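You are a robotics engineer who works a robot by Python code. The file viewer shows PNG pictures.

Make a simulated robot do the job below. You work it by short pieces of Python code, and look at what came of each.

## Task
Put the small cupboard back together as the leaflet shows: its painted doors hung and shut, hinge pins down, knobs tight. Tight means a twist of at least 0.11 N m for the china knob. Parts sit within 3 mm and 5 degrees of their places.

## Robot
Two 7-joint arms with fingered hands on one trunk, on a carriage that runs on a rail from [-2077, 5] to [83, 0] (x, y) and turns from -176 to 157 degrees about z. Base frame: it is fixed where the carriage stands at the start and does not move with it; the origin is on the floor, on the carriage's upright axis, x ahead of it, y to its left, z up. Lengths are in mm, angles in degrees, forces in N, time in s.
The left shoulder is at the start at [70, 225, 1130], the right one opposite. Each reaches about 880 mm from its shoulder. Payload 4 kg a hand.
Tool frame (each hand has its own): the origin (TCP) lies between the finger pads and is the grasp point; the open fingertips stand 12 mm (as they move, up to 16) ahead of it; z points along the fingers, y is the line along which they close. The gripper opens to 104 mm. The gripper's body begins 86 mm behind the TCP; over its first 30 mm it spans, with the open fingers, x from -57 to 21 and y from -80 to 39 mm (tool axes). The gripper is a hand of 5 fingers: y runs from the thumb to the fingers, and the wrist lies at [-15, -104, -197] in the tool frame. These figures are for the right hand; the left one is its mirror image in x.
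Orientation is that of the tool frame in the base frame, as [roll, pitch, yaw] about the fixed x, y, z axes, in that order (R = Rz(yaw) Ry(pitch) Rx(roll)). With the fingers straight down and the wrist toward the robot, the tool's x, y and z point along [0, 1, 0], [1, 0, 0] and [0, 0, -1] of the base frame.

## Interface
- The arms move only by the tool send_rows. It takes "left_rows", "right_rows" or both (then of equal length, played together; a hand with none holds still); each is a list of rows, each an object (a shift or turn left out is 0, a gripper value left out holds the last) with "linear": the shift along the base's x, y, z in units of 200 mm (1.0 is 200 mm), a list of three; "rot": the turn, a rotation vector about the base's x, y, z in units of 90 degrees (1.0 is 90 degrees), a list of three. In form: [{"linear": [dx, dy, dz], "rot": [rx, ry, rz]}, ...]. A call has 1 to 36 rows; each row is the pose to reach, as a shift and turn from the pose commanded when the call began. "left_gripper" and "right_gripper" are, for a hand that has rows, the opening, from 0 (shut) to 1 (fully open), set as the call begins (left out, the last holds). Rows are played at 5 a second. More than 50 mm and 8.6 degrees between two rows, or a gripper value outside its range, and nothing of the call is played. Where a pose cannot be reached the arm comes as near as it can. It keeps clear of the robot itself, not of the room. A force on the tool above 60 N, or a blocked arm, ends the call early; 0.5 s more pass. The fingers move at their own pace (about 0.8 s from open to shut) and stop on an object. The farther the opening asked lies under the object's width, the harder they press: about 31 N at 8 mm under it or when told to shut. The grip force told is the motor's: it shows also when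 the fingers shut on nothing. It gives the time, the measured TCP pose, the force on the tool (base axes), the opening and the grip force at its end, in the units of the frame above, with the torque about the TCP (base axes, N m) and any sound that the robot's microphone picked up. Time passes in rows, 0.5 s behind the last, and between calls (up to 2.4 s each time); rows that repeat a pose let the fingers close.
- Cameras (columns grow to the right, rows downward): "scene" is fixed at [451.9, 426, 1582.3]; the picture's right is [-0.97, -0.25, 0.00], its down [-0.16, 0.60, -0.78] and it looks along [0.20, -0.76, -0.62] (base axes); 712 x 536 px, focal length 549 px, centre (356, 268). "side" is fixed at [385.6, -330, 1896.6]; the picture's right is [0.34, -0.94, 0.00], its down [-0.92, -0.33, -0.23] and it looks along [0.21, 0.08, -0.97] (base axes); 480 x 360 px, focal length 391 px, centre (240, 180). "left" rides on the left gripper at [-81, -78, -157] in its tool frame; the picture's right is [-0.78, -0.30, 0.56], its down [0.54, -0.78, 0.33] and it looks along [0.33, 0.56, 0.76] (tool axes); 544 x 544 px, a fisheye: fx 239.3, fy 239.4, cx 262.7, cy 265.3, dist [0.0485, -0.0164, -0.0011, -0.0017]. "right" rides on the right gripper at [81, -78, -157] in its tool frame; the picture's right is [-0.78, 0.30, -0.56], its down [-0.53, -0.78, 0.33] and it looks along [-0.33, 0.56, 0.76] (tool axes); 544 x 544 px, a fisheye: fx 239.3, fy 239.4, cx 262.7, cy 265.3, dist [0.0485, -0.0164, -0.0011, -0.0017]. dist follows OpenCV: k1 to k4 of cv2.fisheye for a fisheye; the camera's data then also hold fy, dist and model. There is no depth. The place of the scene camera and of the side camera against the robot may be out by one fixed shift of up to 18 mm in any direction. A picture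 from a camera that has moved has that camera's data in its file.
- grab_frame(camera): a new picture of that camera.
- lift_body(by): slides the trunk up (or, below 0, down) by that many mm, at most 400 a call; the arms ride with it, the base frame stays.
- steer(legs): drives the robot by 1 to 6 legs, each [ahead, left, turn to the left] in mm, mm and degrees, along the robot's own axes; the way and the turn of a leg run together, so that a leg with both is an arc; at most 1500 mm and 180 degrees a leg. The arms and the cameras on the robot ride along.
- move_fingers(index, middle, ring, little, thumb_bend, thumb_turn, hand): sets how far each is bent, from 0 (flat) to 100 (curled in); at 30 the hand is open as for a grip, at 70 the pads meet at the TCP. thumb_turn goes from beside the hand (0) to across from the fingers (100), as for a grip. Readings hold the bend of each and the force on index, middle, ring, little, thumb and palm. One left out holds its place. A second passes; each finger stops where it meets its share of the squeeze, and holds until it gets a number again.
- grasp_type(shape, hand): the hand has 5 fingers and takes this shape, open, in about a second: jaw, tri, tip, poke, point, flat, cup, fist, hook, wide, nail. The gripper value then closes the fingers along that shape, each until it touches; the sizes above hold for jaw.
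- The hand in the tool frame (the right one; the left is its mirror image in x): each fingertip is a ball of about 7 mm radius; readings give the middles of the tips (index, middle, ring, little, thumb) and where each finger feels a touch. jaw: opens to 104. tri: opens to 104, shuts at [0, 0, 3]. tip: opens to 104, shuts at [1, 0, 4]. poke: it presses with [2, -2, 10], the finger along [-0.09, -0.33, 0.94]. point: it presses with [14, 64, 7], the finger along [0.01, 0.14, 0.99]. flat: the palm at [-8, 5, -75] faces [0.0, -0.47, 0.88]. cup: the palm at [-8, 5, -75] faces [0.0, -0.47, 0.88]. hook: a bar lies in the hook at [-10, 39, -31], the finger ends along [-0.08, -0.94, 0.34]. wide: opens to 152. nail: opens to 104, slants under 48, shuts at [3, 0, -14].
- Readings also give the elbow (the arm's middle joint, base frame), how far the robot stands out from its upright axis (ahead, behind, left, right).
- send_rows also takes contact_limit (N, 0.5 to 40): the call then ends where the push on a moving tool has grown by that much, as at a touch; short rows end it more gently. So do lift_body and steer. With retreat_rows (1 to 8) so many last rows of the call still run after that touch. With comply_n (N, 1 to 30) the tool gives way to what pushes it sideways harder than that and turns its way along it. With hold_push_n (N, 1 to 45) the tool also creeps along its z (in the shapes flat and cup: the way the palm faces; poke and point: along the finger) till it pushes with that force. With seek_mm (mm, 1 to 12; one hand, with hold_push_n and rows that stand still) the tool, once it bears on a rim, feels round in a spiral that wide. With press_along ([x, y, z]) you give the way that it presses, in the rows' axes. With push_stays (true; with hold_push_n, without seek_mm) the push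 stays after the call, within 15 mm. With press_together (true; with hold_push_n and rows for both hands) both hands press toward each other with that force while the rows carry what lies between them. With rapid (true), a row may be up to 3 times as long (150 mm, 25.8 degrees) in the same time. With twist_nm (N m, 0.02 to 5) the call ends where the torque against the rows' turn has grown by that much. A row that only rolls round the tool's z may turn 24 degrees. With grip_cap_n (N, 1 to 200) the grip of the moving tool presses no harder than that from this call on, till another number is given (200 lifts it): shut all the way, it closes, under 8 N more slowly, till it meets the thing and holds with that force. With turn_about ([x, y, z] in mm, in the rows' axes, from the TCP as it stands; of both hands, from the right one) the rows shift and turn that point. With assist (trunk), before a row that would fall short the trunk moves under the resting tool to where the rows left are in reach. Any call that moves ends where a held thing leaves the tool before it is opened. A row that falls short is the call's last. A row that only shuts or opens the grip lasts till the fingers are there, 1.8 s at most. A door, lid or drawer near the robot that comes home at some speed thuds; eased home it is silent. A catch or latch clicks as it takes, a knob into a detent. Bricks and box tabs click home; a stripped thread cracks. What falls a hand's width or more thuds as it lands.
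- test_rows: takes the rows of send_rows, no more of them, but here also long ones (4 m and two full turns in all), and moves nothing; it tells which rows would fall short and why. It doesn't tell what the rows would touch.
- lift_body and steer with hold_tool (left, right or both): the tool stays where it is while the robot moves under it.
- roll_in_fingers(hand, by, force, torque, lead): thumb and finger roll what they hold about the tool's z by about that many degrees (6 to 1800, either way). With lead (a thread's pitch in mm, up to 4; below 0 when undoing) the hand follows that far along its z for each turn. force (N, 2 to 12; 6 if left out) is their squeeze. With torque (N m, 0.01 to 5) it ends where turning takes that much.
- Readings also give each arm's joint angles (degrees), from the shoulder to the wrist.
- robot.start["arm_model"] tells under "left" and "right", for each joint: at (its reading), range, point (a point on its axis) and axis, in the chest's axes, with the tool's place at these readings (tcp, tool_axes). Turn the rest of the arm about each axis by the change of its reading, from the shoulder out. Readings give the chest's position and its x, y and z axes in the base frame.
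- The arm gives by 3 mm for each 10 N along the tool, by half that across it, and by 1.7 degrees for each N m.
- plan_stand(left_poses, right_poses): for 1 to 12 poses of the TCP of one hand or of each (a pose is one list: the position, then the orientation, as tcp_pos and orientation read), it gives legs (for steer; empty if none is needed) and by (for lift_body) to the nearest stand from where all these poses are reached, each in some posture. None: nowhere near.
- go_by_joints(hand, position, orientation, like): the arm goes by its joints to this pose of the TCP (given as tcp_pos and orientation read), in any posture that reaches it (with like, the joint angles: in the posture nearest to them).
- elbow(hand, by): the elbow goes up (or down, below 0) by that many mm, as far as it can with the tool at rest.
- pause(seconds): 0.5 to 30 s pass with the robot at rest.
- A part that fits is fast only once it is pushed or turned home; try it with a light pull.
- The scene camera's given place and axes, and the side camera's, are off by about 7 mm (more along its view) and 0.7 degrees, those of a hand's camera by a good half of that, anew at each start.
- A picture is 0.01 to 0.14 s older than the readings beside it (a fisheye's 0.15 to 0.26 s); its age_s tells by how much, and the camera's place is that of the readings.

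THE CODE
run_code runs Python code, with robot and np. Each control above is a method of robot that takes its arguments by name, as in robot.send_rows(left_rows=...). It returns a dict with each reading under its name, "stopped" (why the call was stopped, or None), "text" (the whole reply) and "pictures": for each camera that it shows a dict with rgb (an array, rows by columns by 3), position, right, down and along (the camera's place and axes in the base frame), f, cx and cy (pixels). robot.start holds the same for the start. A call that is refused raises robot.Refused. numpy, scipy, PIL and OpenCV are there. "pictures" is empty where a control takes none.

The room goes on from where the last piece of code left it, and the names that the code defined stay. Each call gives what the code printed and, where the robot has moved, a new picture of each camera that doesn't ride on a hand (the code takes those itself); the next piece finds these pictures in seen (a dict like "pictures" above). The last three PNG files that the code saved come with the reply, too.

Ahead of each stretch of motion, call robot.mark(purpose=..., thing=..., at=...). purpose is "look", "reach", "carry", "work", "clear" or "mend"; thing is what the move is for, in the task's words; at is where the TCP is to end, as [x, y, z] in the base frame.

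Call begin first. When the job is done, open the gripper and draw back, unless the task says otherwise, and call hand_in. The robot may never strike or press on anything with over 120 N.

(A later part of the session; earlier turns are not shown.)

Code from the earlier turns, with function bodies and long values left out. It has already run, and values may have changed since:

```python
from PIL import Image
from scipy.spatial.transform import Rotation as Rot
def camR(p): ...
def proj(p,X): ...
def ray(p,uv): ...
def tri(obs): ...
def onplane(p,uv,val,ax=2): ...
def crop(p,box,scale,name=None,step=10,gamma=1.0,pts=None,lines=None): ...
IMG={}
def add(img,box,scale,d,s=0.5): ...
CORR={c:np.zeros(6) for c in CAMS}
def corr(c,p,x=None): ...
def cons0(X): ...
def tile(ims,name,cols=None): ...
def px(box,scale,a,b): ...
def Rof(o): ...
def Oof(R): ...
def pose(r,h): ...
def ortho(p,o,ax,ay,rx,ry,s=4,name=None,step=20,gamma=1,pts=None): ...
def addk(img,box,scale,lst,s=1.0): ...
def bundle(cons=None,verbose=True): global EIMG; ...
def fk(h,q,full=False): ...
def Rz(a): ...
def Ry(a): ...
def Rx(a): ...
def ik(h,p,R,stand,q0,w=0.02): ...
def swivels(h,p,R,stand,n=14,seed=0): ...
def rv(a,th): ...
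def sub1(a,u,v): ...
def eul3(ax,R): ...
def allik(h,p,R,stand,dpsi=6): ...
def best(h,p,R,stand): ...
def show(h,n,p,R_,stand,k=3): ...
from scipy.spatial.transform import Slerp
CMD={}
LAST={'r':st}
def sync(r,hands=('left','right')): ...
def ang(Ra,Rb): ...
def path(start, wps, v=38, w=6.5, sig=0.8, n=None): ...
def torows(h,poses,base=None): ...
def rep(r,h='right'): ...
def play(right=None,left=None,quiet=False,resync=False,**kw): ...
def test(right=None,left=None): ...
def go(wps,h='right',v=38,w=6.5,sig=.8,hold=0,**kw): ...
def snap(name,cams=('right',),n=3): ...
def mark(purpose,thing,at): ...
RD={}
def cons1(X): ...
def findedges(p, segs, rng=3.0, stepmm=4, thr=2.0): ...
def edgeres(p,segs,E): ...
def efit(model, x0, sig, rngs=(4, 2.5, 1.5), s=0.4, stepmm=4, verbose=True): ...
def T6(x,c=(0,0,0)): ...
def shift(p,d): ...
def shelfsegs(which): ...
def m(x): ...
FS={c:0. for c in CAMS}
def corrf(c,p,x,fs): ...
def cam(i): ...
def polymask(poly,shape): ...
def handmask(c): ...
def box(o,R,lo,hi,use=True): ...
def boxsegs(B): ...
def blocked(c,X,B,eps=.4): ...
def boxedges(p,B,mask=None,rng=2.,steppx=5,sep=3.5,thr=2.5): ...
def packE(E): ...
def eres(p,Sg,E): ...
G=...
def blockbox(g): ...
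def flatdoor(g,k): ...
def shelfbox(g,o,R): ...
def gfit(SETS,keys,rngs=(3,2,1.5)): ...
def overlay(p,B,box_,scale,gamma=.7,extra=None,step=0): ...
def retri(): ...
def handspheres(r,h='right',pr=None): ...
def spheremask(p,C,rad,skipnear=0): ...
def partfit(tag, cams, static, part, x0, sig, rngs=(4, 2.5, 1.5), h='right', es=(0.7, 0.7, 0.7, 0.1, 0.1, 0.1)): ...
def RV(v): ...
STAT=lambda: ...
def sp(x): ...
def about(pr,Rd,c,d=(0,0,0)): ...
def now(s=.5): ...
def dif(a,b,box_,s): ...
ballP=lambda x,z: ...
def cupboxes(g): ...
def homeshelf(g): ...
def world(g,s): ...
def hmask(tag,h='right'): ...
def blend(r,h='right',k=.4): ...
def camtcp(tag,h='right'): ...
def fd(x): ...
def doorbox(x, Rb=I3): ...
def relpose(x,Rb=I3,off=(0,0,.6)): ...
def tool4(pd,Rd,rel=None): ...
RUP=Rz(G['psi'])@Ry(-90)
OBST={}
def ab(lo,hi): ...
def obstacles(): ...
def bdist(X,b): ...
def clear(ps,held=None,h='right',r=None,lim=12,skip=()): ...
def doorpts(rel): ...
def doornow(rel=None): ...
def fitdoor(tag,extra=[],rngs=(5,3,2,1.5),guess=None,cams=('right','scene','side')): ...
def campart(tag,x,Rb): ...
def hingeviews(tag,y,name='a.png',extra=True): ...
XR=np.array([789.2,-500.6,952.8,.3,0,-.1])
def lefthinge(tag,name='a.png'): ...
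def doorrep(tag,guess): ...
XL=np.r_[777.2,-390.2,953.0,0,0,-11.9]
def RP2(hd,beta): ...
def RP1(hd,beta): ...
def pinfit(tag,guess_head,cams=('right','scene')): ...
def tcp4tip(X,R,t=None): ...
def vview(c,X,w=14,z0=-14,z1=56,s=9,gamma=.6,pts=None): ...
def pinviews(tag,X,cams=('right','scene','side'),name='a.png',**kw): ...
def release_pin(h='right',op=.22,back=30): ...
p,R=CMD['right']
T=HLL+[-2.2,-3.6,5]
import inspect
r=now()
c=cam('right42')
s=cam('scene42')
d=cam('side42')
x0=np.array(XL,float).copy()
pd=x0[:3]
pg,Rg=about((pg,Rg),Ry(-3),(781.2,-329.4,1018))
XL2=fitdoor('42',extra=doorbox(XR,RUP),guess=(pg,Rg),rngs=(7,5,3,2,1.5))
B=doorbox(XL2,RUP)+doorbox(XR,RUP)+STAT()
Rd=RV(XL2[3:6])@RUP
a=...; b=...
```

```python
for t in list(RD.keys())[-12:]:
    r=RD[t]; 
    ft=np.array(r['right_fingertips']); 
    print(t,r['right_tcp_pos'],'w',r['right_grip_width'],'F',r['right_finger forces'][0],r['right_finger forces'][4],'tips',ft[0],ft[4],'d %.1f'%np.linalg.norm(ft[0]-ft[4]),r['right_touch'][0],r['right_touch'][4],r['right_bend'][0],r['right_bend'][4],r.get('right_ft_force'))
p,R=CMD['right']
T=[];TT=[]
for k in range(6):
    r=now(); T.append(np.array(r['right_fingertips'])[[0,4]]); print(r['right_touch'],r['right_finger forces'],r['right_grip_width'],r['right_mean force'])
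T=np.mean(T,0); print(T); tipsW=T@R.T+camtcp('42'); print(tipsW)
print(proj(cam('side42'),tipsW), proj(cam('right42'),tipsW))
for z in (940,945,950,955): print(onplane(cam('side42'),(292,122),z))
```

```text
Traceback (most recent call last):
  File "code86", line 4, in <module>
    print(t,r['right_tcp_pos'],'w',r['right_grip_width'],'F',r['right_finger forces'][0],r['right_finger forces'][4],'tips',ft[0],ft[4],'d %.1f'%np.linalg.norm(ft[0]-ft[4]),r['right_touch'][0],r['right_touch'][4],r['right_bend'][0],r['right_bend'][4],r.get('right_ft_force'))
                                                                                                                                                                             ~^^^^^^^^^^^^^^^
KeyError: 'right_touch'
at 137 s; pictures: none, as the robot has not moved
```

```python
for t in list(RD.keys())[-12:]:
    r=RD[t]; 
    ft=np.array(r['right_fingertips']); 
    print(t,r['right_tcp_pos'],'w',r['right_grip_width'],'F',r['right_finger forces'][0],r['right_finger forces'][4],'tips',ft[0],ft[4],'d %.1f'%np.linalg.norm(ft[0]-ft[4]),r.get('right_touch'),r['right_bend'][0],r['right_bend'][4],r.get('right_ft_force'))
p,R=CMD['right']
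T=[];TT=[]
for k in range(3):
    r=now(); T.append(np.array(r['right_fingertips'])[[0,4]]); print(r.get('right_touch'),r['right_finger forces'],r['right_grip_width'],r['right_mean force'])
T=np.mean(T,0); print(T); tipsW=T@R.T+camtcp('42'); print(tipsW)
print(proj(cam('side42'),tipsW), proj(cam('right42'),tipsW))
for z in (940,945,950,955): print(onplane(cam('side42'),(292,122),z))
```

```text
31 [722.5, -372.3, 963.0] w 94.2 F 0.0 0.0 tips [-0.6 56.3  2.9] [ -0.3 -60.1   0.7] d 116.4 None 32.0 35.0 [0.2, 0.5, -1.0]
32 [559.1, -280.4, 893.6] w 26.6 F 0.0 0.0 tips [-0.6 20.2  4.3] [ -0.2 -21.4   3.2] d 41.6 None 60.0 61.0 [0.4, -0.1, -0.2]
33 [560.2, -281.5, 876.5] w 9.5 F 6.1 5.9 tips [ 1.3 10.8  3.9] [ -0.6 -10.8   2.9] d 21.7 [[2.9, 9.1, 5.9], None, None, None, [0.1, -6.3, 3.4]] 66.0 67.0 [1.2, -1.0, 2.5]
34 [558.5, -281.2, 920.8] w 9.9 F 3.2 3.2 tips [ 1.1 11.2  3.1] [  0.1 -11.    3.4] d 22.2 [[1.0, 6.9, 3.1], None, None, None, [0.1, -4.6, 2.6]] 66.0 67.0 [-1.0, 1.0, -0.6]
35 [780.3, -328.5, 1082.4] w 8.5 F 2.9 2.9 tips [ 1.1 11.2  3.1] [  0.1 -11.    3.4] d 22.2 [[0.8, 6.4, 2.5], None, None, None, [-0.5, -5.0, 3.8]] 66.0 68.0 [-0.3, -0.3, -0.2]
36 [775.6, -328.1, 1059.5] w 8.4 F 3.2 2.8 tips [ 1.1 11.2  3.1] [  0.1 -11.    3.4] d 22.2 [[1.0, 7.4, 2.4], None, None, None, [-0.4, -5.0, 3.7]] 66.0 68.0 [1.4, 0.9, 0.6]
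37 [776.5, -328.5, 1042.1] w 9.3 F 7.3 6.5 tips [ 0.9 10.6  3.9] [-0.9 -9.5  2.7] d 20.2 [[0.7, 6.6, 3.1], None, None, None, [-0.5, -5.1, 2.8]] 67.0 67.0 [1.7, -0.6, 2.7]
38 [602.6, -281.6, 876.5] w 24.9 F 0.4 0.2 tips [ 0.4 17.1  3.9] [  0.3 -18.7   3.2] d 35.8 [[3.8, 14.3, 5.7], None, None, None, None] 61.0 60.0 [1.6, 0.5, -0.3]
39 [597.0, -281.2, 923.7] w 11.7 F 2.3 2.3 tips [ 0.9 10.9  4.3] [  0.  -11.6   1.6] d 22.7 [[0.6, 6.3, 3.8], None, None, None, [0.5, -5.5, 3.1]] 67.0 66.0 [0.1, 0.9, -0.7]
40 [776.2, -327.7, 955.4] w 7.8 F 3.2 2.9 tips [ 0.9 10.9  4.3] [ -0.1 -11.8   3. ] d 22.8 [[0.9, 5.4, 4.4], None, None, None, [-1.8, -6.5, 4.0]] 66.0 67.0 [0.7, -0.8, 0.3]
41 [778.1, -327.7, 944.5] w 4.6 F 1.4 0.0 tips [0.8 5.4 3.1] [ 1.2 -7.1  2.3] d 12.5 [[-1.5, 2.1, 5.0], None, None, None, None] 70.0 68.0 [0.0, 1.2, 0.6]
42 [778.1, -327.7, 944.6] w 4.6 F 1.8 0.0 tips [2.1 6.1 3.6] [ 1.2 -7.1  2.3] d 13.3 [[-1.5, 2.1, 4.7], None, None, None, None] 70.0 68.0 [-0.3, 0.7, -0.6]
[[-0.9, 2.4, 5.3], None, None, None, None] [1.9, 0.1, 0.1, 0.1, 0.0, 0.0] 4.6 [-0.93, 1.12, -0.61]
[[-1.2, 2.1, 5.6], None, None, None, None] [1.8, 0.1, 0.1, 0.0, 0.0, 0.1] 4.6 [-0.75, 0.89, -0.46]
[[-0.6, 2.0, 5.4], None, None, None, None] [1.8, 0.1, 0.0, 0.0, 0.0, 0.0] 4.6 [-0.76, 0.87, -0.02]
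[[ 2.1  6.1  3.6]
 [ 1.2 -7.1  2.3]]
[[ 781.83 -323.91  941.62]
 [ 773.56 -334.32  941.55]]
[[286.75 123.62]
 [289.52 127.75]] [[262.75 300.81]
 [259.72 314.54]]
[ 791.49 -335.33  940.  ]
[ 789.43 -335.34  945.  ]
[ 787.36 -335.34  950.  ]
[ 785.3  -335.34  955.  ]
at 138 s; pictures: scene, side
```

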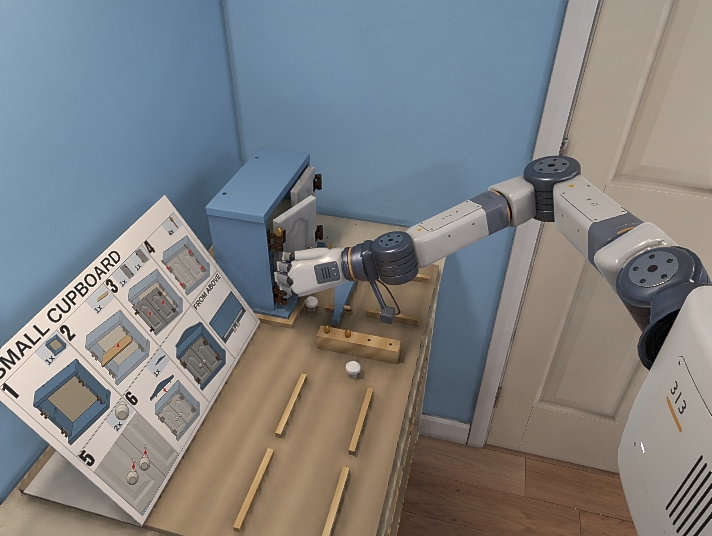

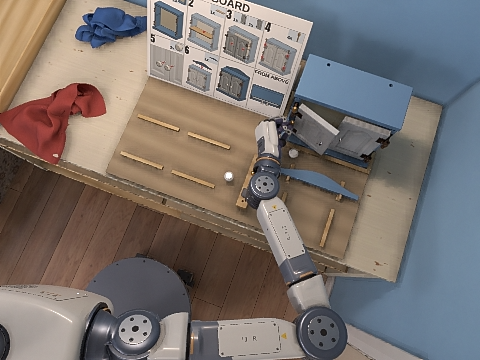

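```python
c=cam('right42'); d=cam('side42'); s=cam('scene42')
im,ax=vview(c,(781.2,-329.4,906.5),w=22,z0=-36,z1=60,s=12,gamma=.55); print(ax)
i2=crop(d,(282,100,306,136),30,step=2,gamma=.6,pts=[(781.2,-329.4,1049.3),(781.2,-329.4,1040),(781.2,-329.4,1034.3),(781.2,-329.4,906.5),*tipsW])
tile([im,i2],'a.png')
i3,ax3=vview(cam('right40'),(781.2,-329.4,906.5),w=22,z0=-36,z1=60,s=12,gamma=.55)
i4=crop(cam('side40'),(282,100,306,136),30,step=2,gamma=.6)
tile([i3,i4],'b.png')
print(G)
```

```text
[-0.19 -0.98  0.  ]
{'yc': np.float64(-444.6402470308222), 'psi': np.float64(-0.11290285539974909), 'xt0': np.float64(803.1529493469699), 'xt1': np.float64(912.1728232900817), 'wt': np.float64(250.17321384489514), 'zt': np.float64(1075.3425430685731), 'zu': np.float64(1059.750042968088), 'xs0': np.float64(802.454808803827), 'wi': np.float64(216.12835439496774), 'wo': np.float64(243.28187535655888), 'zb': np.float64(853.2080608472835), 'xp0': 773, 'wp': np.float64(255.26275842847377), 'xb': np.float64(905.6923407659774), 'ztab': np.float64(834.1864209508925), 'kx0': np.float64(546.2827494104638), 'kx1': np.float64(698.5516783515985), 'ky0': np.float64(-294.91847945610743), 'ky1': np.float64(-267.1764367869712), 'kz': np.float64(866.8842159284649), 'kpsi': np.float64(0.031583715860713034), 'DH': np.float64(199.9389213397143), 'DW': np.float64(108.38508400408023), 'DT': np.float64(12.158852119689811), 'zd': np.float64(857.6866238669104), 'ldx': np.float64(638.0953039461796), 'ldy': np.float64(21.005938199636624), 'ldp': np.float64(-0.12441525069872), 'rdx': np.float64(637.7635332657758), 'rdy': np.float64(-123.5378334883356), 'rdp': np.float64(-0.10015610119014032), 'SL': np.float64(228.570835228857), 'SW': np.float64(98.11943058585027), 'ST': np.float64(6.548354087092333), 'zs': np.float64(856.1265018564586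), 'sx0': np.float64(576.265003848191), 'sy0': np.float64(-452.12088568679764), 'sp0': np.float64(-0.10723399873225234), 'sx3': np.float64(574.3805149991896), 'sy3': np.float64(-452.41974655243393), 'sp3': np.float64(0.18274131031426494), 'sx5': np.float64(585.2682563912987), 'sy5': np.float64(-452.2879331361536), 'sp5': np.float64(-1.398842925297708), 'xj0': np.float64(758.6157240534972), 'xj1': np.float64(770.6525381749409), 'wj': np.float64(278.35850964471723), 'zj': np.float64(845.9166065645118), 'sxh': np.float64(807.2009912640077), 'szh': np.float64(965.9212495320879)}
at 138 s; pictures: a.png, b.png
```

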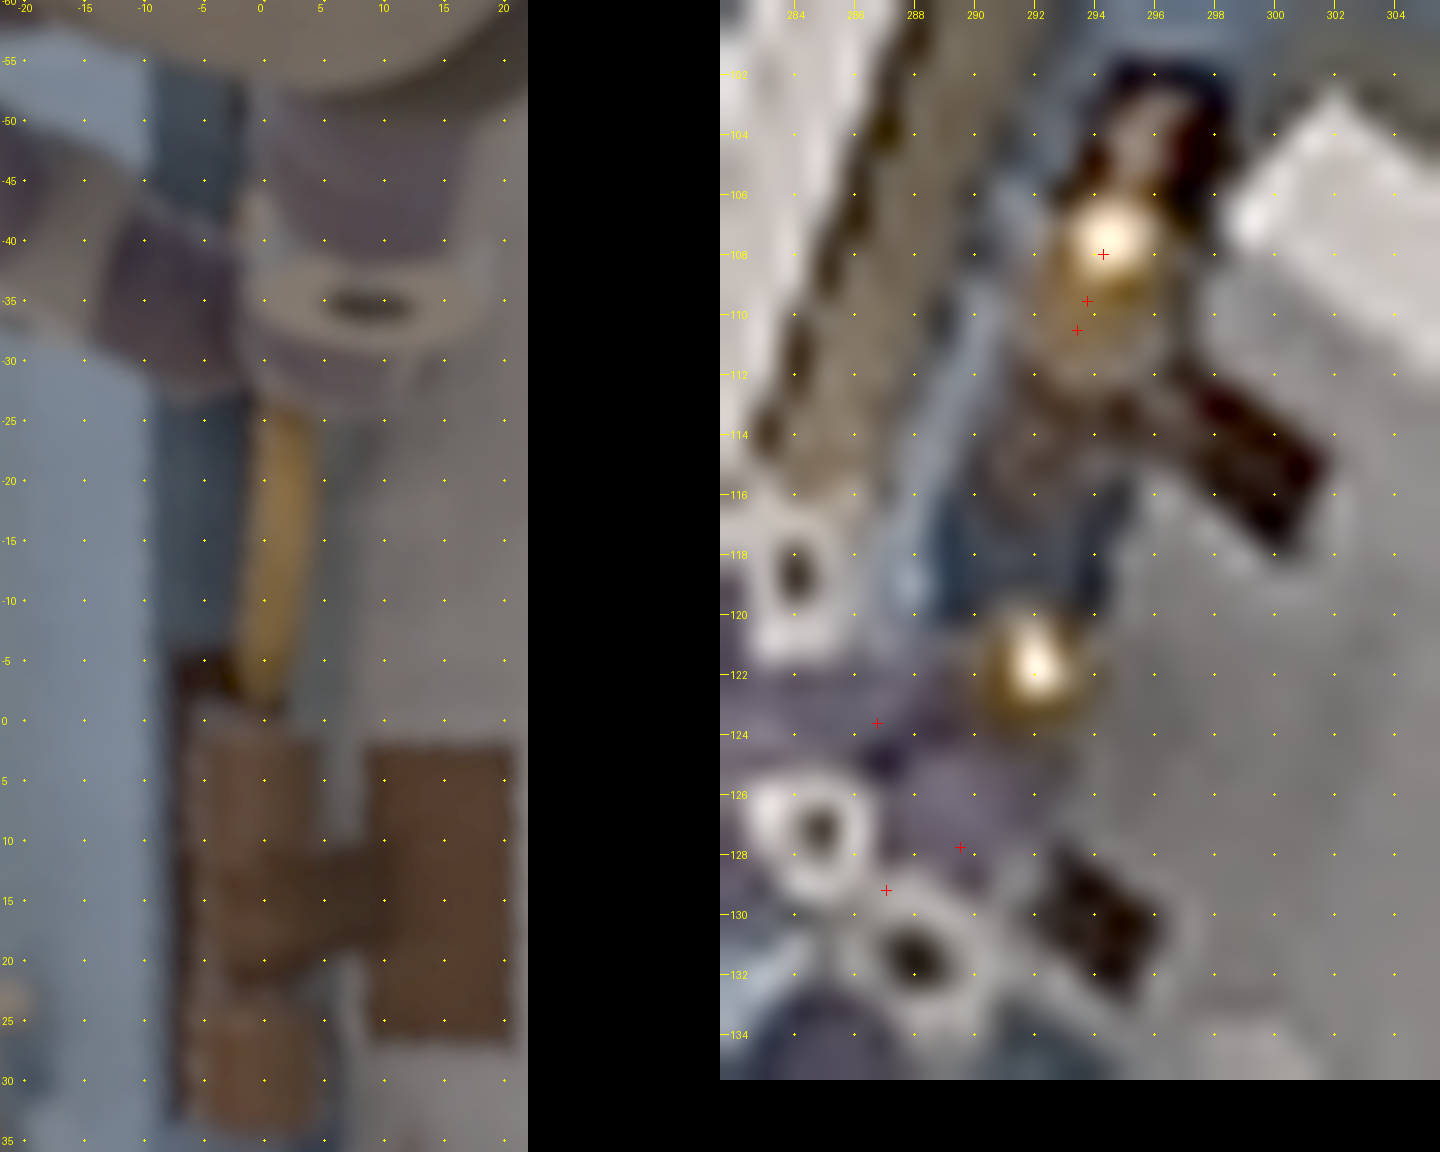

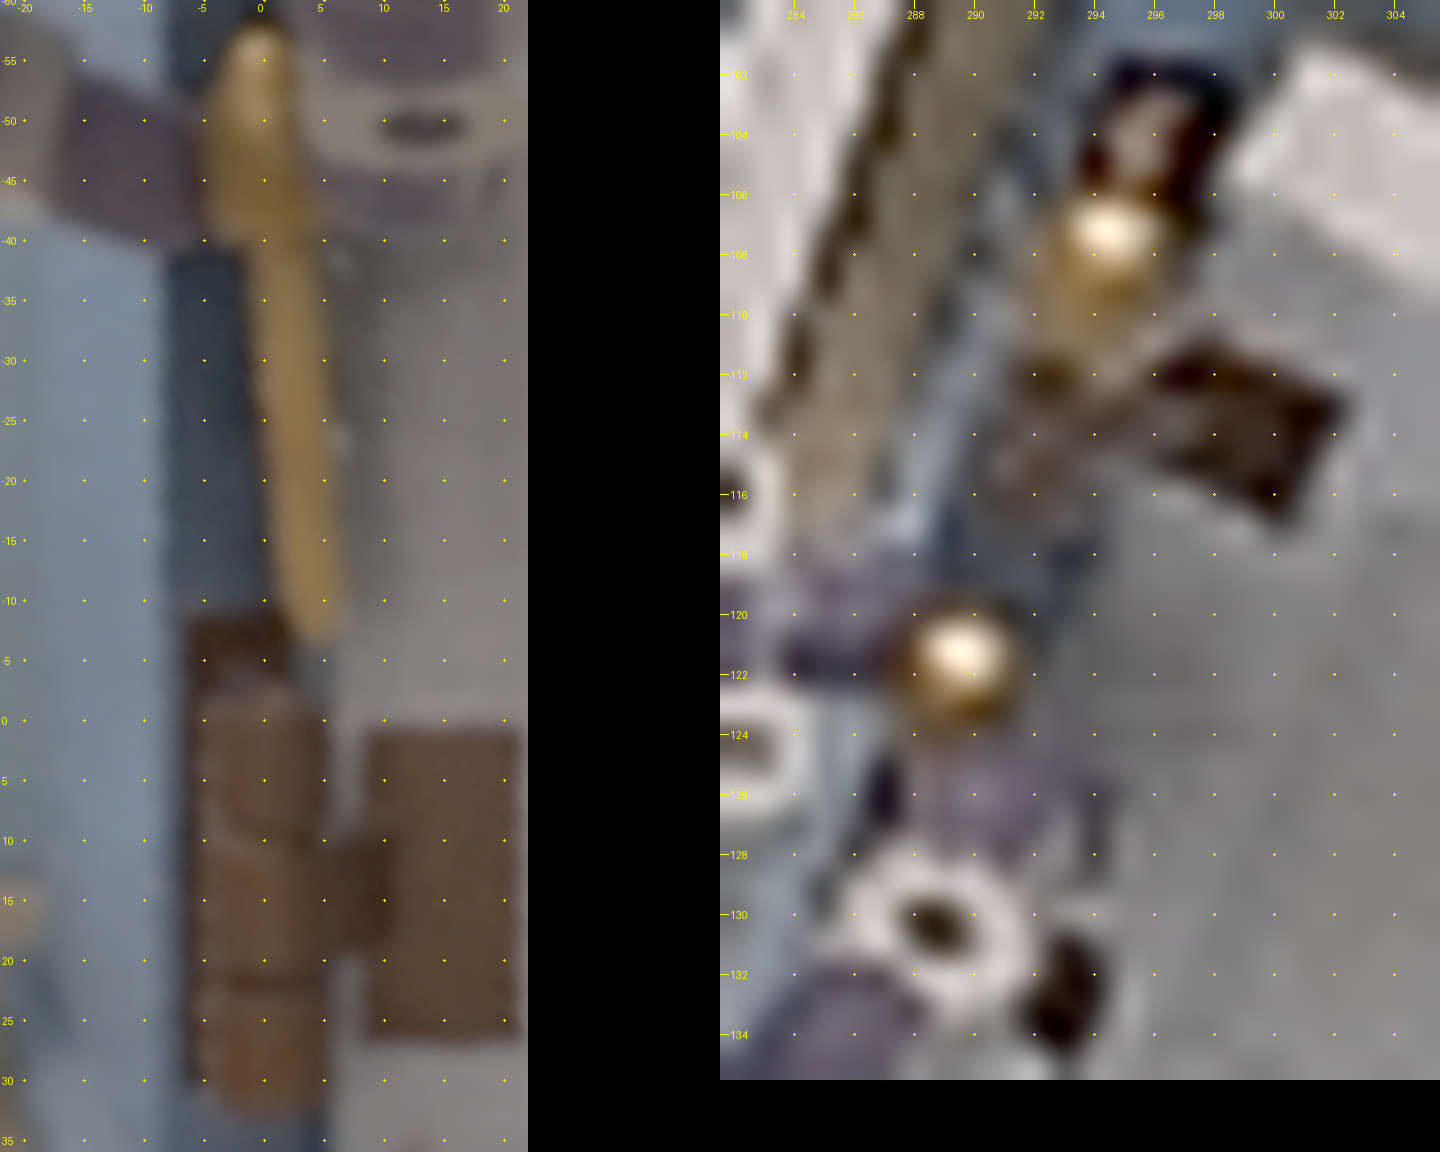

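```python
for t,r in RD.items():
    if 'right_mean force' in r: print(t,r['right_tcp_pos'],r['right_mean force'])
snap('42',('left',),n=16)
l=IMG['left42'][1]; print(l['position'],proj(l,[(781,-329.4,906.5),(781,-329.4,950)]))
Image.fromarray(l['rgb']).resize((1088,1088),Image.BICUBIC).save('a.png')
print(CORR, FS)
for t,uv,z in (('40',(289.5,121.3),964.5),('40',(289.4,122.1),952),('42',(292.1,121.7),958),('42',(292,121.9),947)): print(t,onplane(cam('side'+t),uv,z))
```

```text
3 [573.6, -447.0, 850.4] [0.09, -0.02, 1.93]
5 [591.5, -444.0, 849.5] [0.34, -0.17, 0.08]
6 [591.2, -442.9, 866.9] [0.08, -0.22, -1.67]
7 [754.4, -434.5, 959.3] [-0.1, -0.07, -1.32]
9 [780.1, -438.2, 959.7] [0.01, 0.39, -1.09]
10 [781.7, -436.5, 959.0] [-1.32, 0.12, 0.24]
11 [781.1, -438.1, 960.8] [-5.3, -0.64, 3.03]
12 [771.7, -439.0, 963.6] [-3.55, -0.47, 0.66]
13 [724.4, -445.8, 962.2] [0.33, 0.1, 0.0]
17 [629.8, -121.7, 852.6] [-0.03, -0.16, 0.26]
20 [794.0, -502.6, 949.0] [-0.83, 0.03, -2.27]
21 [795.5, -501.6, 947.5] [-2.89, 0.08, 0.08]
22 [794.8, -501.4, 945.8] [-0.2, 0.06, 0.72]
25 [623.6, 19.5, 867.6] [-0.07, 0.07, -2.24]
27 [779.9, -392.9, 939.5] [-0.8, -0.84, -0.16]
28 [780.7, -392.5, 939.8] [0.09, 0.02, -2.56]
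29 [782.8, -390.8, 938.5] [0.14, 0.19, -0.74]
30 [781.6, -391.2, 938.6] [-0.21, 0.16, -0.29]
33 [560.2, -281.5, 876.5] [0.12, -0.44, 1.62]
40 [776.2, -327.7, 955.4] [0.12, 0.24, -0.51]
42 [778.1, -327.7, 944.6] [-0.67, 0.83, -0.26]
[ 403.8  337.3 1237.3] [[567.81 101.15]
 [566.25  90.28]]
{'scene': array([  0.4 , -10.68,   8.34,  -0.72,  -0.42,   0.62]), 'side': array([ 8.19, -7.14, -7.36,  0.47,  0.01,  0.27]), 'left': array([-0.78,  1.9 , -8.21,  0.36,  0.19,  0.2 ]), 'right': array([-0.86,  1.48, -8.23,  0.03,  0.04, -0.05])} {'scene': np.float64(0.0912067636191284), 'side': np.float64(0.07971465408743054), 'left': np.float64(0.16472127541930098), 'right': np.float64(0.1441960984616507)}
40 [ 780.98 -328.76  964.5 ]
40 [ 783.96 -329.13  952.  ]
42 [ 784.93 -335.32  958.  ]
42 [ 788.86 -335.25  947.  ]
at 138 s; pictures: a.png
```

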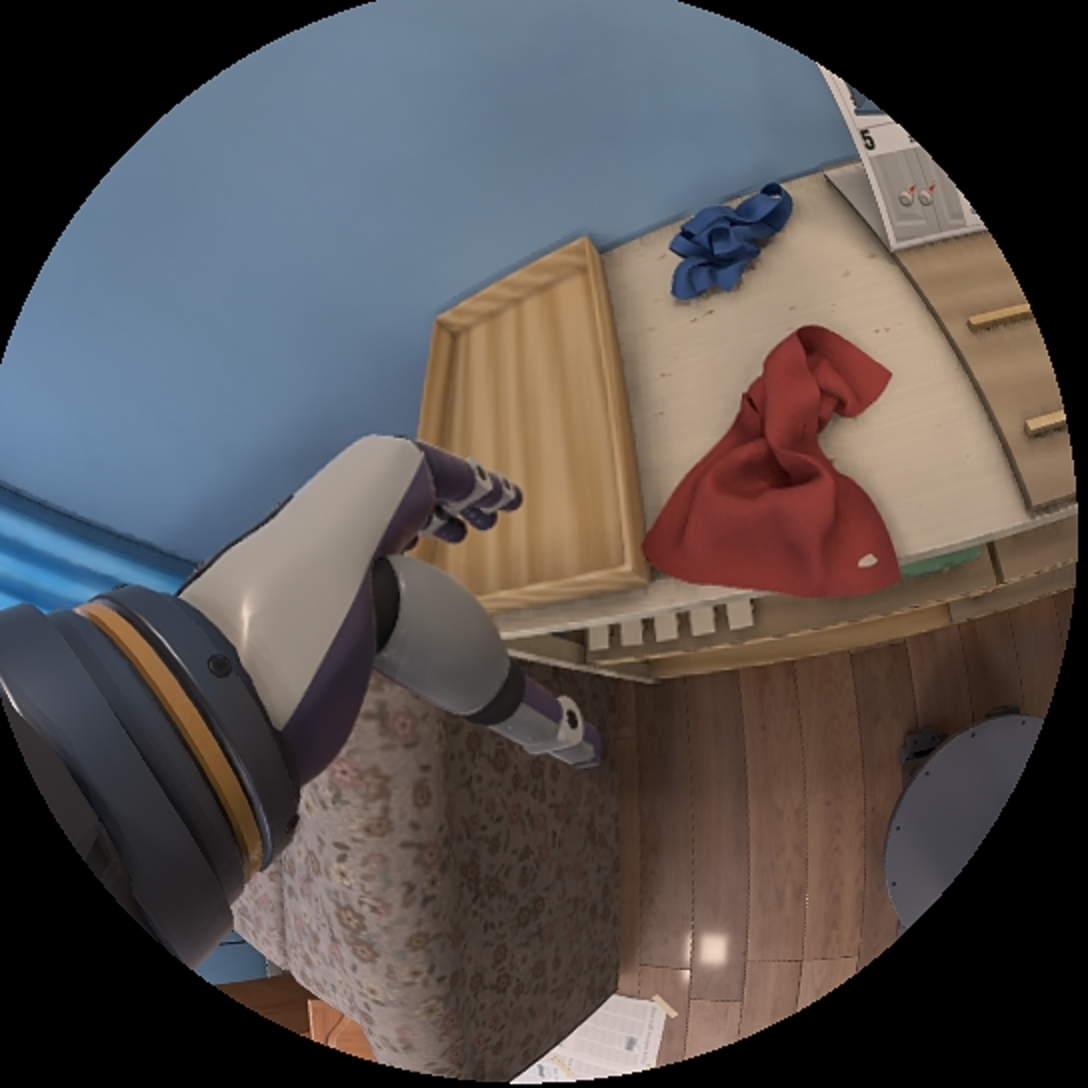

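```python
r=LAST['r']; stand=(83.8,12.4,1132)
CR,radR=handspheres(r,'right')
print(OBST.keys())
tgt=np.array([790,-333,920.])
camT=np.array([-81,-78,-157.]); axT=np.array([.33,.56,.76])
rng=np.random.default_rng(0); out=[]
p0,R00=CMD['left']
def leafdist(X): # leaflet plane approx
    return (826+(X[:,2]-834)*.3)-X[:,0]
for it in range(60000):
    cp=np.array([rng.uniform(640,770),rng.uniform(-140,60),rng.uniform(885,990)])
    R=Rot.random(random_state=rng).as_matrix()
    dv=tgt-cp; dist=np.linalg.norm(dv); dv/=dist; dt=R.T@dv
    if dt@axT<np.cos(np.radians(50)): continue
    p=cp-R@camT
    w=p+R@[15,-104,-197]
    if np.linalg.norm(w-[104,235,1132])>665: continue
    C,rad=handspheres(r,'left',(p,R)); C,rad=C[:-10],rad[:-10]
    if (C[:,2]-rad).min()<880: continue
    if (leafdist(C)-rad).min()<25: continue
    if (np.linalg.norm(C[:,None]-CR[None],axis=2)-rad[:,None]-radR[None]).min()<45: continue
    V=C[:-5]-cp; t=V@dv; dd=np.linalg.norm(V-t[:,None]*dv,axis=1)-rad[:-5]
    if (dd[t>0]/t[t>0]).min()<.2: continue
    out.append((dist,ang(R,R00),cp,p,R))
print(len(out))
out.sort(key=lambda o:o[0]+o[1]*.8)
good=[]
for o in out[:150]:
    b=best('left',o[3],o[4],stand)
    if b and b[0]>10: good.append((o,b)); print('d %.0f rot %.0f'%o[:2],o[2].round(),o[3].round(),'z',o[4][:,2],'x',o[4][:,0],'m%d'%b[0],b[1].round(),b[2].round())
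    if len(good)>14: break
```

```text
dict_keys(['kA', 'kB', 'crest', 'rd', 'ldoor', 'pins'])
484
d 283 rot 106 [646. -96. 974.] [ 825. -135. 1035.] z [ 0.96 -0.08 -0.28] x [0.29 0.51 0.81] m13 [  81.   -9.  -91.   59.  148.   23. -121.] [ 440.  234. 1077.]
d 275 rot 122 [ 654. -104.  986.] [ 812. -158. 1083.] z [ 1.   -0.01 -0.02] x [0.02 0.27 0.96] m11 [  82.  -12.  -89.   61.  148.   26. -144.] [ 441.  217. 1084.]
d 261 rot 141 [ 655. -110.  929.] [ 751. -214. 1060.] z [ 0.84 -0.51  0.18] x [0.06 0.42 0.91] m10 [ 75. -13. -92.  51.  51.  33. -49.] [ 433.  209. 1047.]
d 288 rot 116 [668. -76. 967.] [ 834. -124. 1054.] z [ 0.99 -0.04 -0.11] x [0.12 0.37 0.92] m14 [  81.   -9.  -91.   58.  138.   22. -125.] [ 440.  235. 1078.]
d 295 rot 122 [676. -66. 975.] [ 834. -156. 1038.] z [ 0.94 -0.26 -0.24] x [0.31 0.29 0.91] m11 [ 82. -12. -90.  47.  57.   6. -39.] [ 441.  217. 1086.]
d 271 rot 153 [668. -92. 939.] [ 735. -217. 1070.] z [ 0.78 -0.56  0.26] x [-0.1   0.29  0.95] m11 [ 77. -11. -92.  53.  39.  33. -49.] [ 436.  220. 1058.]
d 292 rot 141 [675. -68. 963.] [ 803. -147. 1084.] z [0.95 0.01 0.3 ] x [-0.3  -0.04  0.95] m12 [ 79. -10. -91.  63. -44. -29.  20.] [ 438.  225. 1069.]
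d 289 rot 146 [668. -72. 940.] [ 747. -165. 1089.] z [ 0.84 -0.4   0.36] x [-0.18  0.41  0.89] m17 [ 72.  -5. -86.  61.  53.  32. -68.] [ 428.  253. 1030.]
d 297 rot 137 [659. -67. 915.] [ 806. -141. 1016.] z [0.98 0.07 0.18] x [-0.17 -0.09  0.98] m11 [ 75. -11. -92.  61. -36. -31.  13.] [ 432.  218. 1044.]
d 284 rot 155 [680. -76. 967.] [ 743. -187. 1111.] z [ 0.82 -0.37  0.44] x [-0.39  0.21  0.9 ] m15 [ 79.  -7. -92.  63.  69.  28. -92.] [ 438.  245. 1069.]
d 281 rot 164 [698. -71. 965.] [ 753. -181. 1114.] z [ 0.69 -0.11  0.72] x [-0.72 -0.2   0.66] m10 [  74.  -13.  -92.   61.   97.   35. -156.] [ 432.  211. 1044.]
d 324 rot 111 [649. -41. 922.] [ 809. -116. 1000.] z [ 0.8  -0.57 -0.18] x [0.58 0.66 0.48] m16 [ 70.  -7. -87.  45.  49.  35.  -7.] [ 424.  245. 1017.]
d 312 rot 127 [681. -46. 976.] [ 845. -107. 1058.] z [ 1.    0.09 -0.01] x [0.01 0.04 1.  ] m13 [ 83.  -9. -90.  58. -15. -24.  11.] [ 442.  232. 1090.]
d 309 rot 131 [691. -44. 972.] [ 812. -148. 1081.] z [ 0.82 -0.57 -0.01] x [0.34 0.47 0.81] m11 [ 80. -11. -92.  38.  39.  39. -11.] [ 440.  220. 1077.]
d 304 rot 141 [682. -56. 984.] [ 828. -145. 1074.] z [0.99 0.01 0.15] x [-0.15 -0.17  0.97] m10 [ 82. -13. -89.  58. -15. -22.  -6.] [ 441.  213. 1087.]
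at 138 s; pictures: none, as the robot has not moved
```

```python
print([(t,r['chest position'][2]) for t,r in RD.items() if 'chest position' in r])
s=cam('scene42'); d=cam('side42')
print(tri([(s,(165,195)),(d,(312.7,22.3))]), tri([(s,(260,322)),(d,(282,116))]), tri([(s,(142,525)),(d,(148,76))]))
def RL(hd,pitch=0,roll=0):
    z=np.array([1,0,0.]);x=np.array([0,0,1.]);y=np.cross(z,x)
    return Rz(hd)@Ry(pitch)@Rx(roll)@np.c_[x,y,z]
for hd in (-5,-15,-25):
  for pit,rol in ((0,0),(0,-20),(15,-20),(10,-35)):
    for cp in ((675,-30,935),):
        R=RL(hd,pit,rol); p=np.array(cp)-R@camT; b=best('left',p,R,stand)
        dv=tgt-cp; dv/=np.linalg.norm(dv)
        C,rad=handspheres(r,'left',(p,R)); C,rad=C[:-10],rad[:-10]
        V=C[:-5]-cp; t=V@dv; dd=np.linalg.norm(V-t[:,None]*dv,axis=1)-rad[:-5]
        print(hd,pit,rol,p.round(),'off %.0f'%np.degrees(np.arccos(R.T@dv@axT)),'vis %.2f'%(dd[t>0]/t[t>0]).min(),'toR %.0f'%(np.linalg.norm(C[:,None]-CR[None],axis=2)-rad[:,None]-radR[None]).min(),'leaf %.0f'%(leafdist(C)-rad).min(),'zmin %.0f'%(C[:,2]-rad).min(),b and (round(b[0]),b[1].round()))
```

```text
[('1', 1130.6), ('2', 1128.7), ('3', 1128.7), ('4', 1129.5), ('5', 1130.9), ('6', 1130.9), ('7', 1130.9), ('8', 1130.9), ('9', 1131.0), ('10', 1131.0), ('11', 1129.3), ('12', 1130.9), ('13', 1131.1), ('14', 1131.2), ('15', 1131.2), ('16', 1131.2), ('17', 1131.2), ('18', 1131.0), ('19', 1130.5), ('20', 1130.6), ('21', 1130.5), ('22', 1130.6), ('23', 1130.6), ('24', 1128.8), ('25', 1128.8), ('26', 1130.9), ('27', 1131.4), ('28', 1131.4), ('29', 1131.4), ('30', 1131.4), ('31', 1132.2), ('32', 1132.2), ('33', 1132.2), ('34', 1132.2), ('35', 1132.2), ('36', 1132.2), ('37', 1132.1), ('38', 1132.2), ('39', 1132.1), ('40', 1132.2), ('41', 1132.1), ('42', 1132.1)]
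(array([ 974.73, -302.73, 1098.67]), array([[-0.27, -0.16],
       [-0.05,  0.41]])) (array([ 830.6 , -303.25,  836.62]), array([[-2.24, -0.99],
       [-0.86,  3.48]])) (array([828.27, 115.56, 831.64]), array([[ 0.33,  0.15],
       [ 0.18, -0.76]]))
-5 0 0 [ 825. -121. 1016.] off 35 vis 0.53 toR 82 leaf 41 zmin 907 (16, array([  80.,   -7.,  -93.,   60.,  145.,   14., -153.]))
-5 0 -20 [ 827.  -89. 1038.] off 47 vis 0.98 toR 134 leaf 39 zmin 905 (21, array([  74.,   -2.,  -86.,   62.,  112.,   20., -112.]))
-5 15 -20 [849. -91. 994.] off 43 vis 0.81 toR 130 leaf 10 zmin 908 (17, array([  80.,   -6.,  -94.,   55.,  134.,   12., -116.]))
-5 10 -35 [ 847.  -63. 1017.] off 54 vis 1.26 toR 166 leaf 16 zmin 906 (21, array([ 74.,  -2., -87.,  59., 113.,  22., -95.]))
-15 0 0 [ 806. -146. 1016.] off 28 vis 0.45 toR 60 leaf 49 zmin 907 (17, array([  80.,   -6.,  -93.,   59.,   95.,    7., -103.]))
-15 0 -20 [ 815. -115. 1038.] off 41 vis 0.80 toR 112 leaf 42 zmin 905 (20, array([ 75.,  -3., -86.,  59.,  73.,  16., -72.]))
-15 15 -20 [ 835. -120.  994.] off 34 vis 0.61 toR 102 leaf 13 zmin 908 (16, array([ 80.,  -7., -93.,  50.,  59.,   8., -41.]))
-15 10 -35 [ 838.  -92. 1017.] off 46 vis 0.97 toR 144 leaf 16 zmin 906 (19, array([ 74.,  -4., -87.,  54.,  76.,  17., -56.]))
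-25 0 0 [ 784. -167. 1016.] off 23 vis 0.38 toR 38 leaf 62 zmin 907 (17, array([ 80.,  -6., -93.,  57.,  27.,  12., -35.]))
-25 0 -20 [ 798. -138. 1038.] off 36 vis 0.69 toR 85 leaf 50 zmin 905 (19, array([ 75.,  -4., -86.,  55.,  36.,  21., -34.]))
-25 15 -20 [ 817. -147.  994.] off 27 vis 0.46 toR 73 leaf 22 zmin 908 (14, array([ 79.,  -9., -93.,  46.,  17.,  18.,  -0.]))
-25 10 -35 [ 825. -119. 1017.] off 39 vis 0.78 toR 115 leaf 21 zmin 906 (17, array([ 74.,  -6., -86.,  48.,  38.,  22., -18.]))
at 138 s; pictures: none, as the robot has not moved
```

```python
for hd,pit,rol in ((-15,0,-10),(-5,-8,-8),(-20,0,-20)):
    R=RL(hd,pit,rol); p=np.array((682,-40,935))-R@camT
    ps=path(CMD['left'],[((p+CMD['left'][0])/2+[10,0,40],Slerp([0,1],Rot.from_matrix([CMD['left'][1],R]))(.55).as_matrix()),(p,R)],38,6.5)
    t=robot.test_rows(left_rows=torows('left',ps)); print(hd,pit,rol,p.round(),len(ps),t['text'][:500]); print()
    zs=[];
    for pp,RR in ps:
        C,rad=handspheres(r,'left',(pp,RR)); C,rad=C[:-10],rad[:-10]; zs.append(((C[:,2]-rad).min(),(np.linalg.norm(C[:,None]-CR[None],axis=2)-rad[:,None]-radR[None]).min()))
    print(np.min(zs,0))
```

```text
-15 0 -10 [ 817. -141. 1028.] 23 every row is in reach
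left fingertips at the last pose, as now bent (base frame): [[805.0, -199.0, 1032.0], [807.0, -198.0, 1049.0], [804.0, -195.0, 1066.0], [787.0, -185.0, 1080.0], [834.0, -87.0, 1018.0]]

[905.85  79.51]
-5 -8 -8 [ 819. -118. 1047.] 23 every row is in reach
left fingertips at the last pose, as now bent (base frame): [[816.0, -177.0, 1049.0], [815.0, -176.0, 1066.0], [809.0, -174.0, 1082.0], [789.0, -167.0, 1094.0], [827.0, -61.0, 1039.0]]

[904.72  97.57]
-20 0 -20 [ 814. -137. 1038.] 23 every row is in reach
left fingertips at the last pose, as now bent (base frame): [[798.0, -192.0, 1052.0], [800.0, -188.0, 1068.0], [798.0, -182.0, 1084.0], [783.0, -168.0, 1097.0], [835.0, -86.0, 1018.0]]

[904.85  93.25]
at 138 s; pictures: scene, side
```

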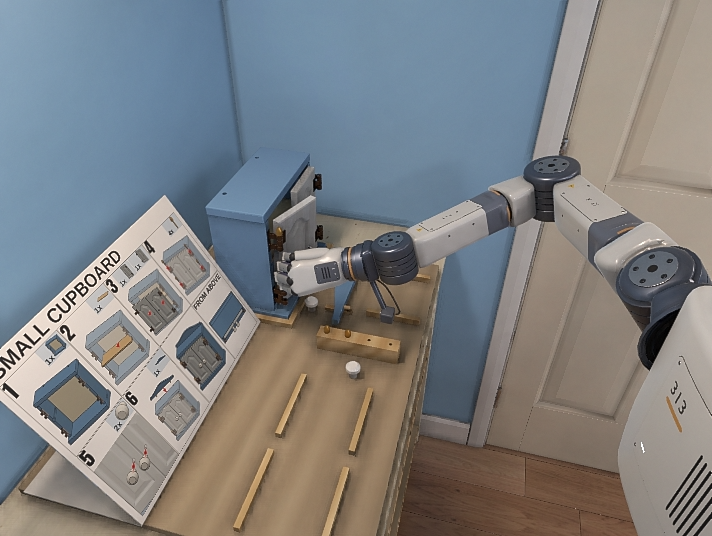

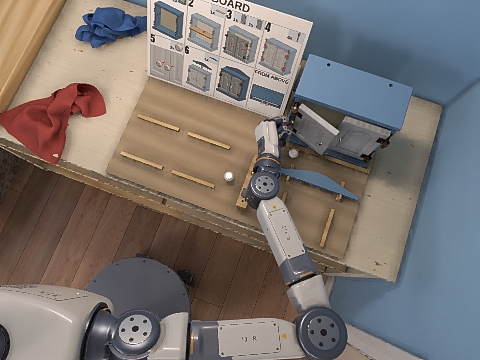

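```python
R=RL(-15,0,-10); p=np.array((682,-40,935))-R@camT
mark('look','hinge pin at the lower left hinge',p)
r=go([((p+CMD['left'][0])/2+[10,0,40],Slerp([0,1],Rot.from_matrix([CMD['left'][1],R]))(.55).as_matrix()),(p,R)],h='left',v=28,w=5,sig=1.5)
r=now(); RD['43']=r; print(r['right_finger forces'],r['right_mean force'],r['right_tcp_pos'],r['chest position'],r['left_joint angles'])
snap('43',('left','right','side','scene'),n=12)
l=cam('left43'); Image.fromarray(l['rgb']).resize((1088,1088),Image.BICUBIC).save('a.png')
o=[vview(cam(c+'43'),(781.2,-329.4,906.5),w=32,z0=-40,z1=60,s=10,gamma=.55) for c in ('left','right')]; tile([a for a,b in o],'b.png'); print([b for a,b in o])
```

```text
t=145.0 left stopped: None tcp [ 818.  -142.9 1029.3] cmd [ 817.4 -141.2 1028.3] rot err [0.1 0.3 0.2] F [0.3, -0.2, -0.2] M [0.03, 0.0, 0.03] w 103.6 gf 0.1
   q [64.4, -10.1, -64.3, 55.4, -55.6, 6.8, 26.5] elbow [416.9, 222.6, 993.4] ff [0.1, 0.1, 0.0, 0.0, 0.1, 0.0] tips [[-5.7, 57.7, 2.8], [10.6, 59.5, 4.5], [28.4, 60.2, -0.3], [42.5, 57.2, -18.8], [-0.2, -58.9, 1.9]]
    left joints allow a turn about the tool's z of: [50.0, -10.0]
[0.0, 0.0, 0.1, 0.0, 0.0, 0.0] [-0.91, 1.26, -0.09] [777.9, -327.7, 944.7] [82.3, 0.0, 1129.5] [64.4, -9.9, -64.6, 55.7, -55.4, 6.5, 26.7]
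[array([-0.94, -0.33,  0.  ]), array([-0.19, -0.98,  0.  ])]
at 145 s; pictures: scene, side, a.png, b.png
```

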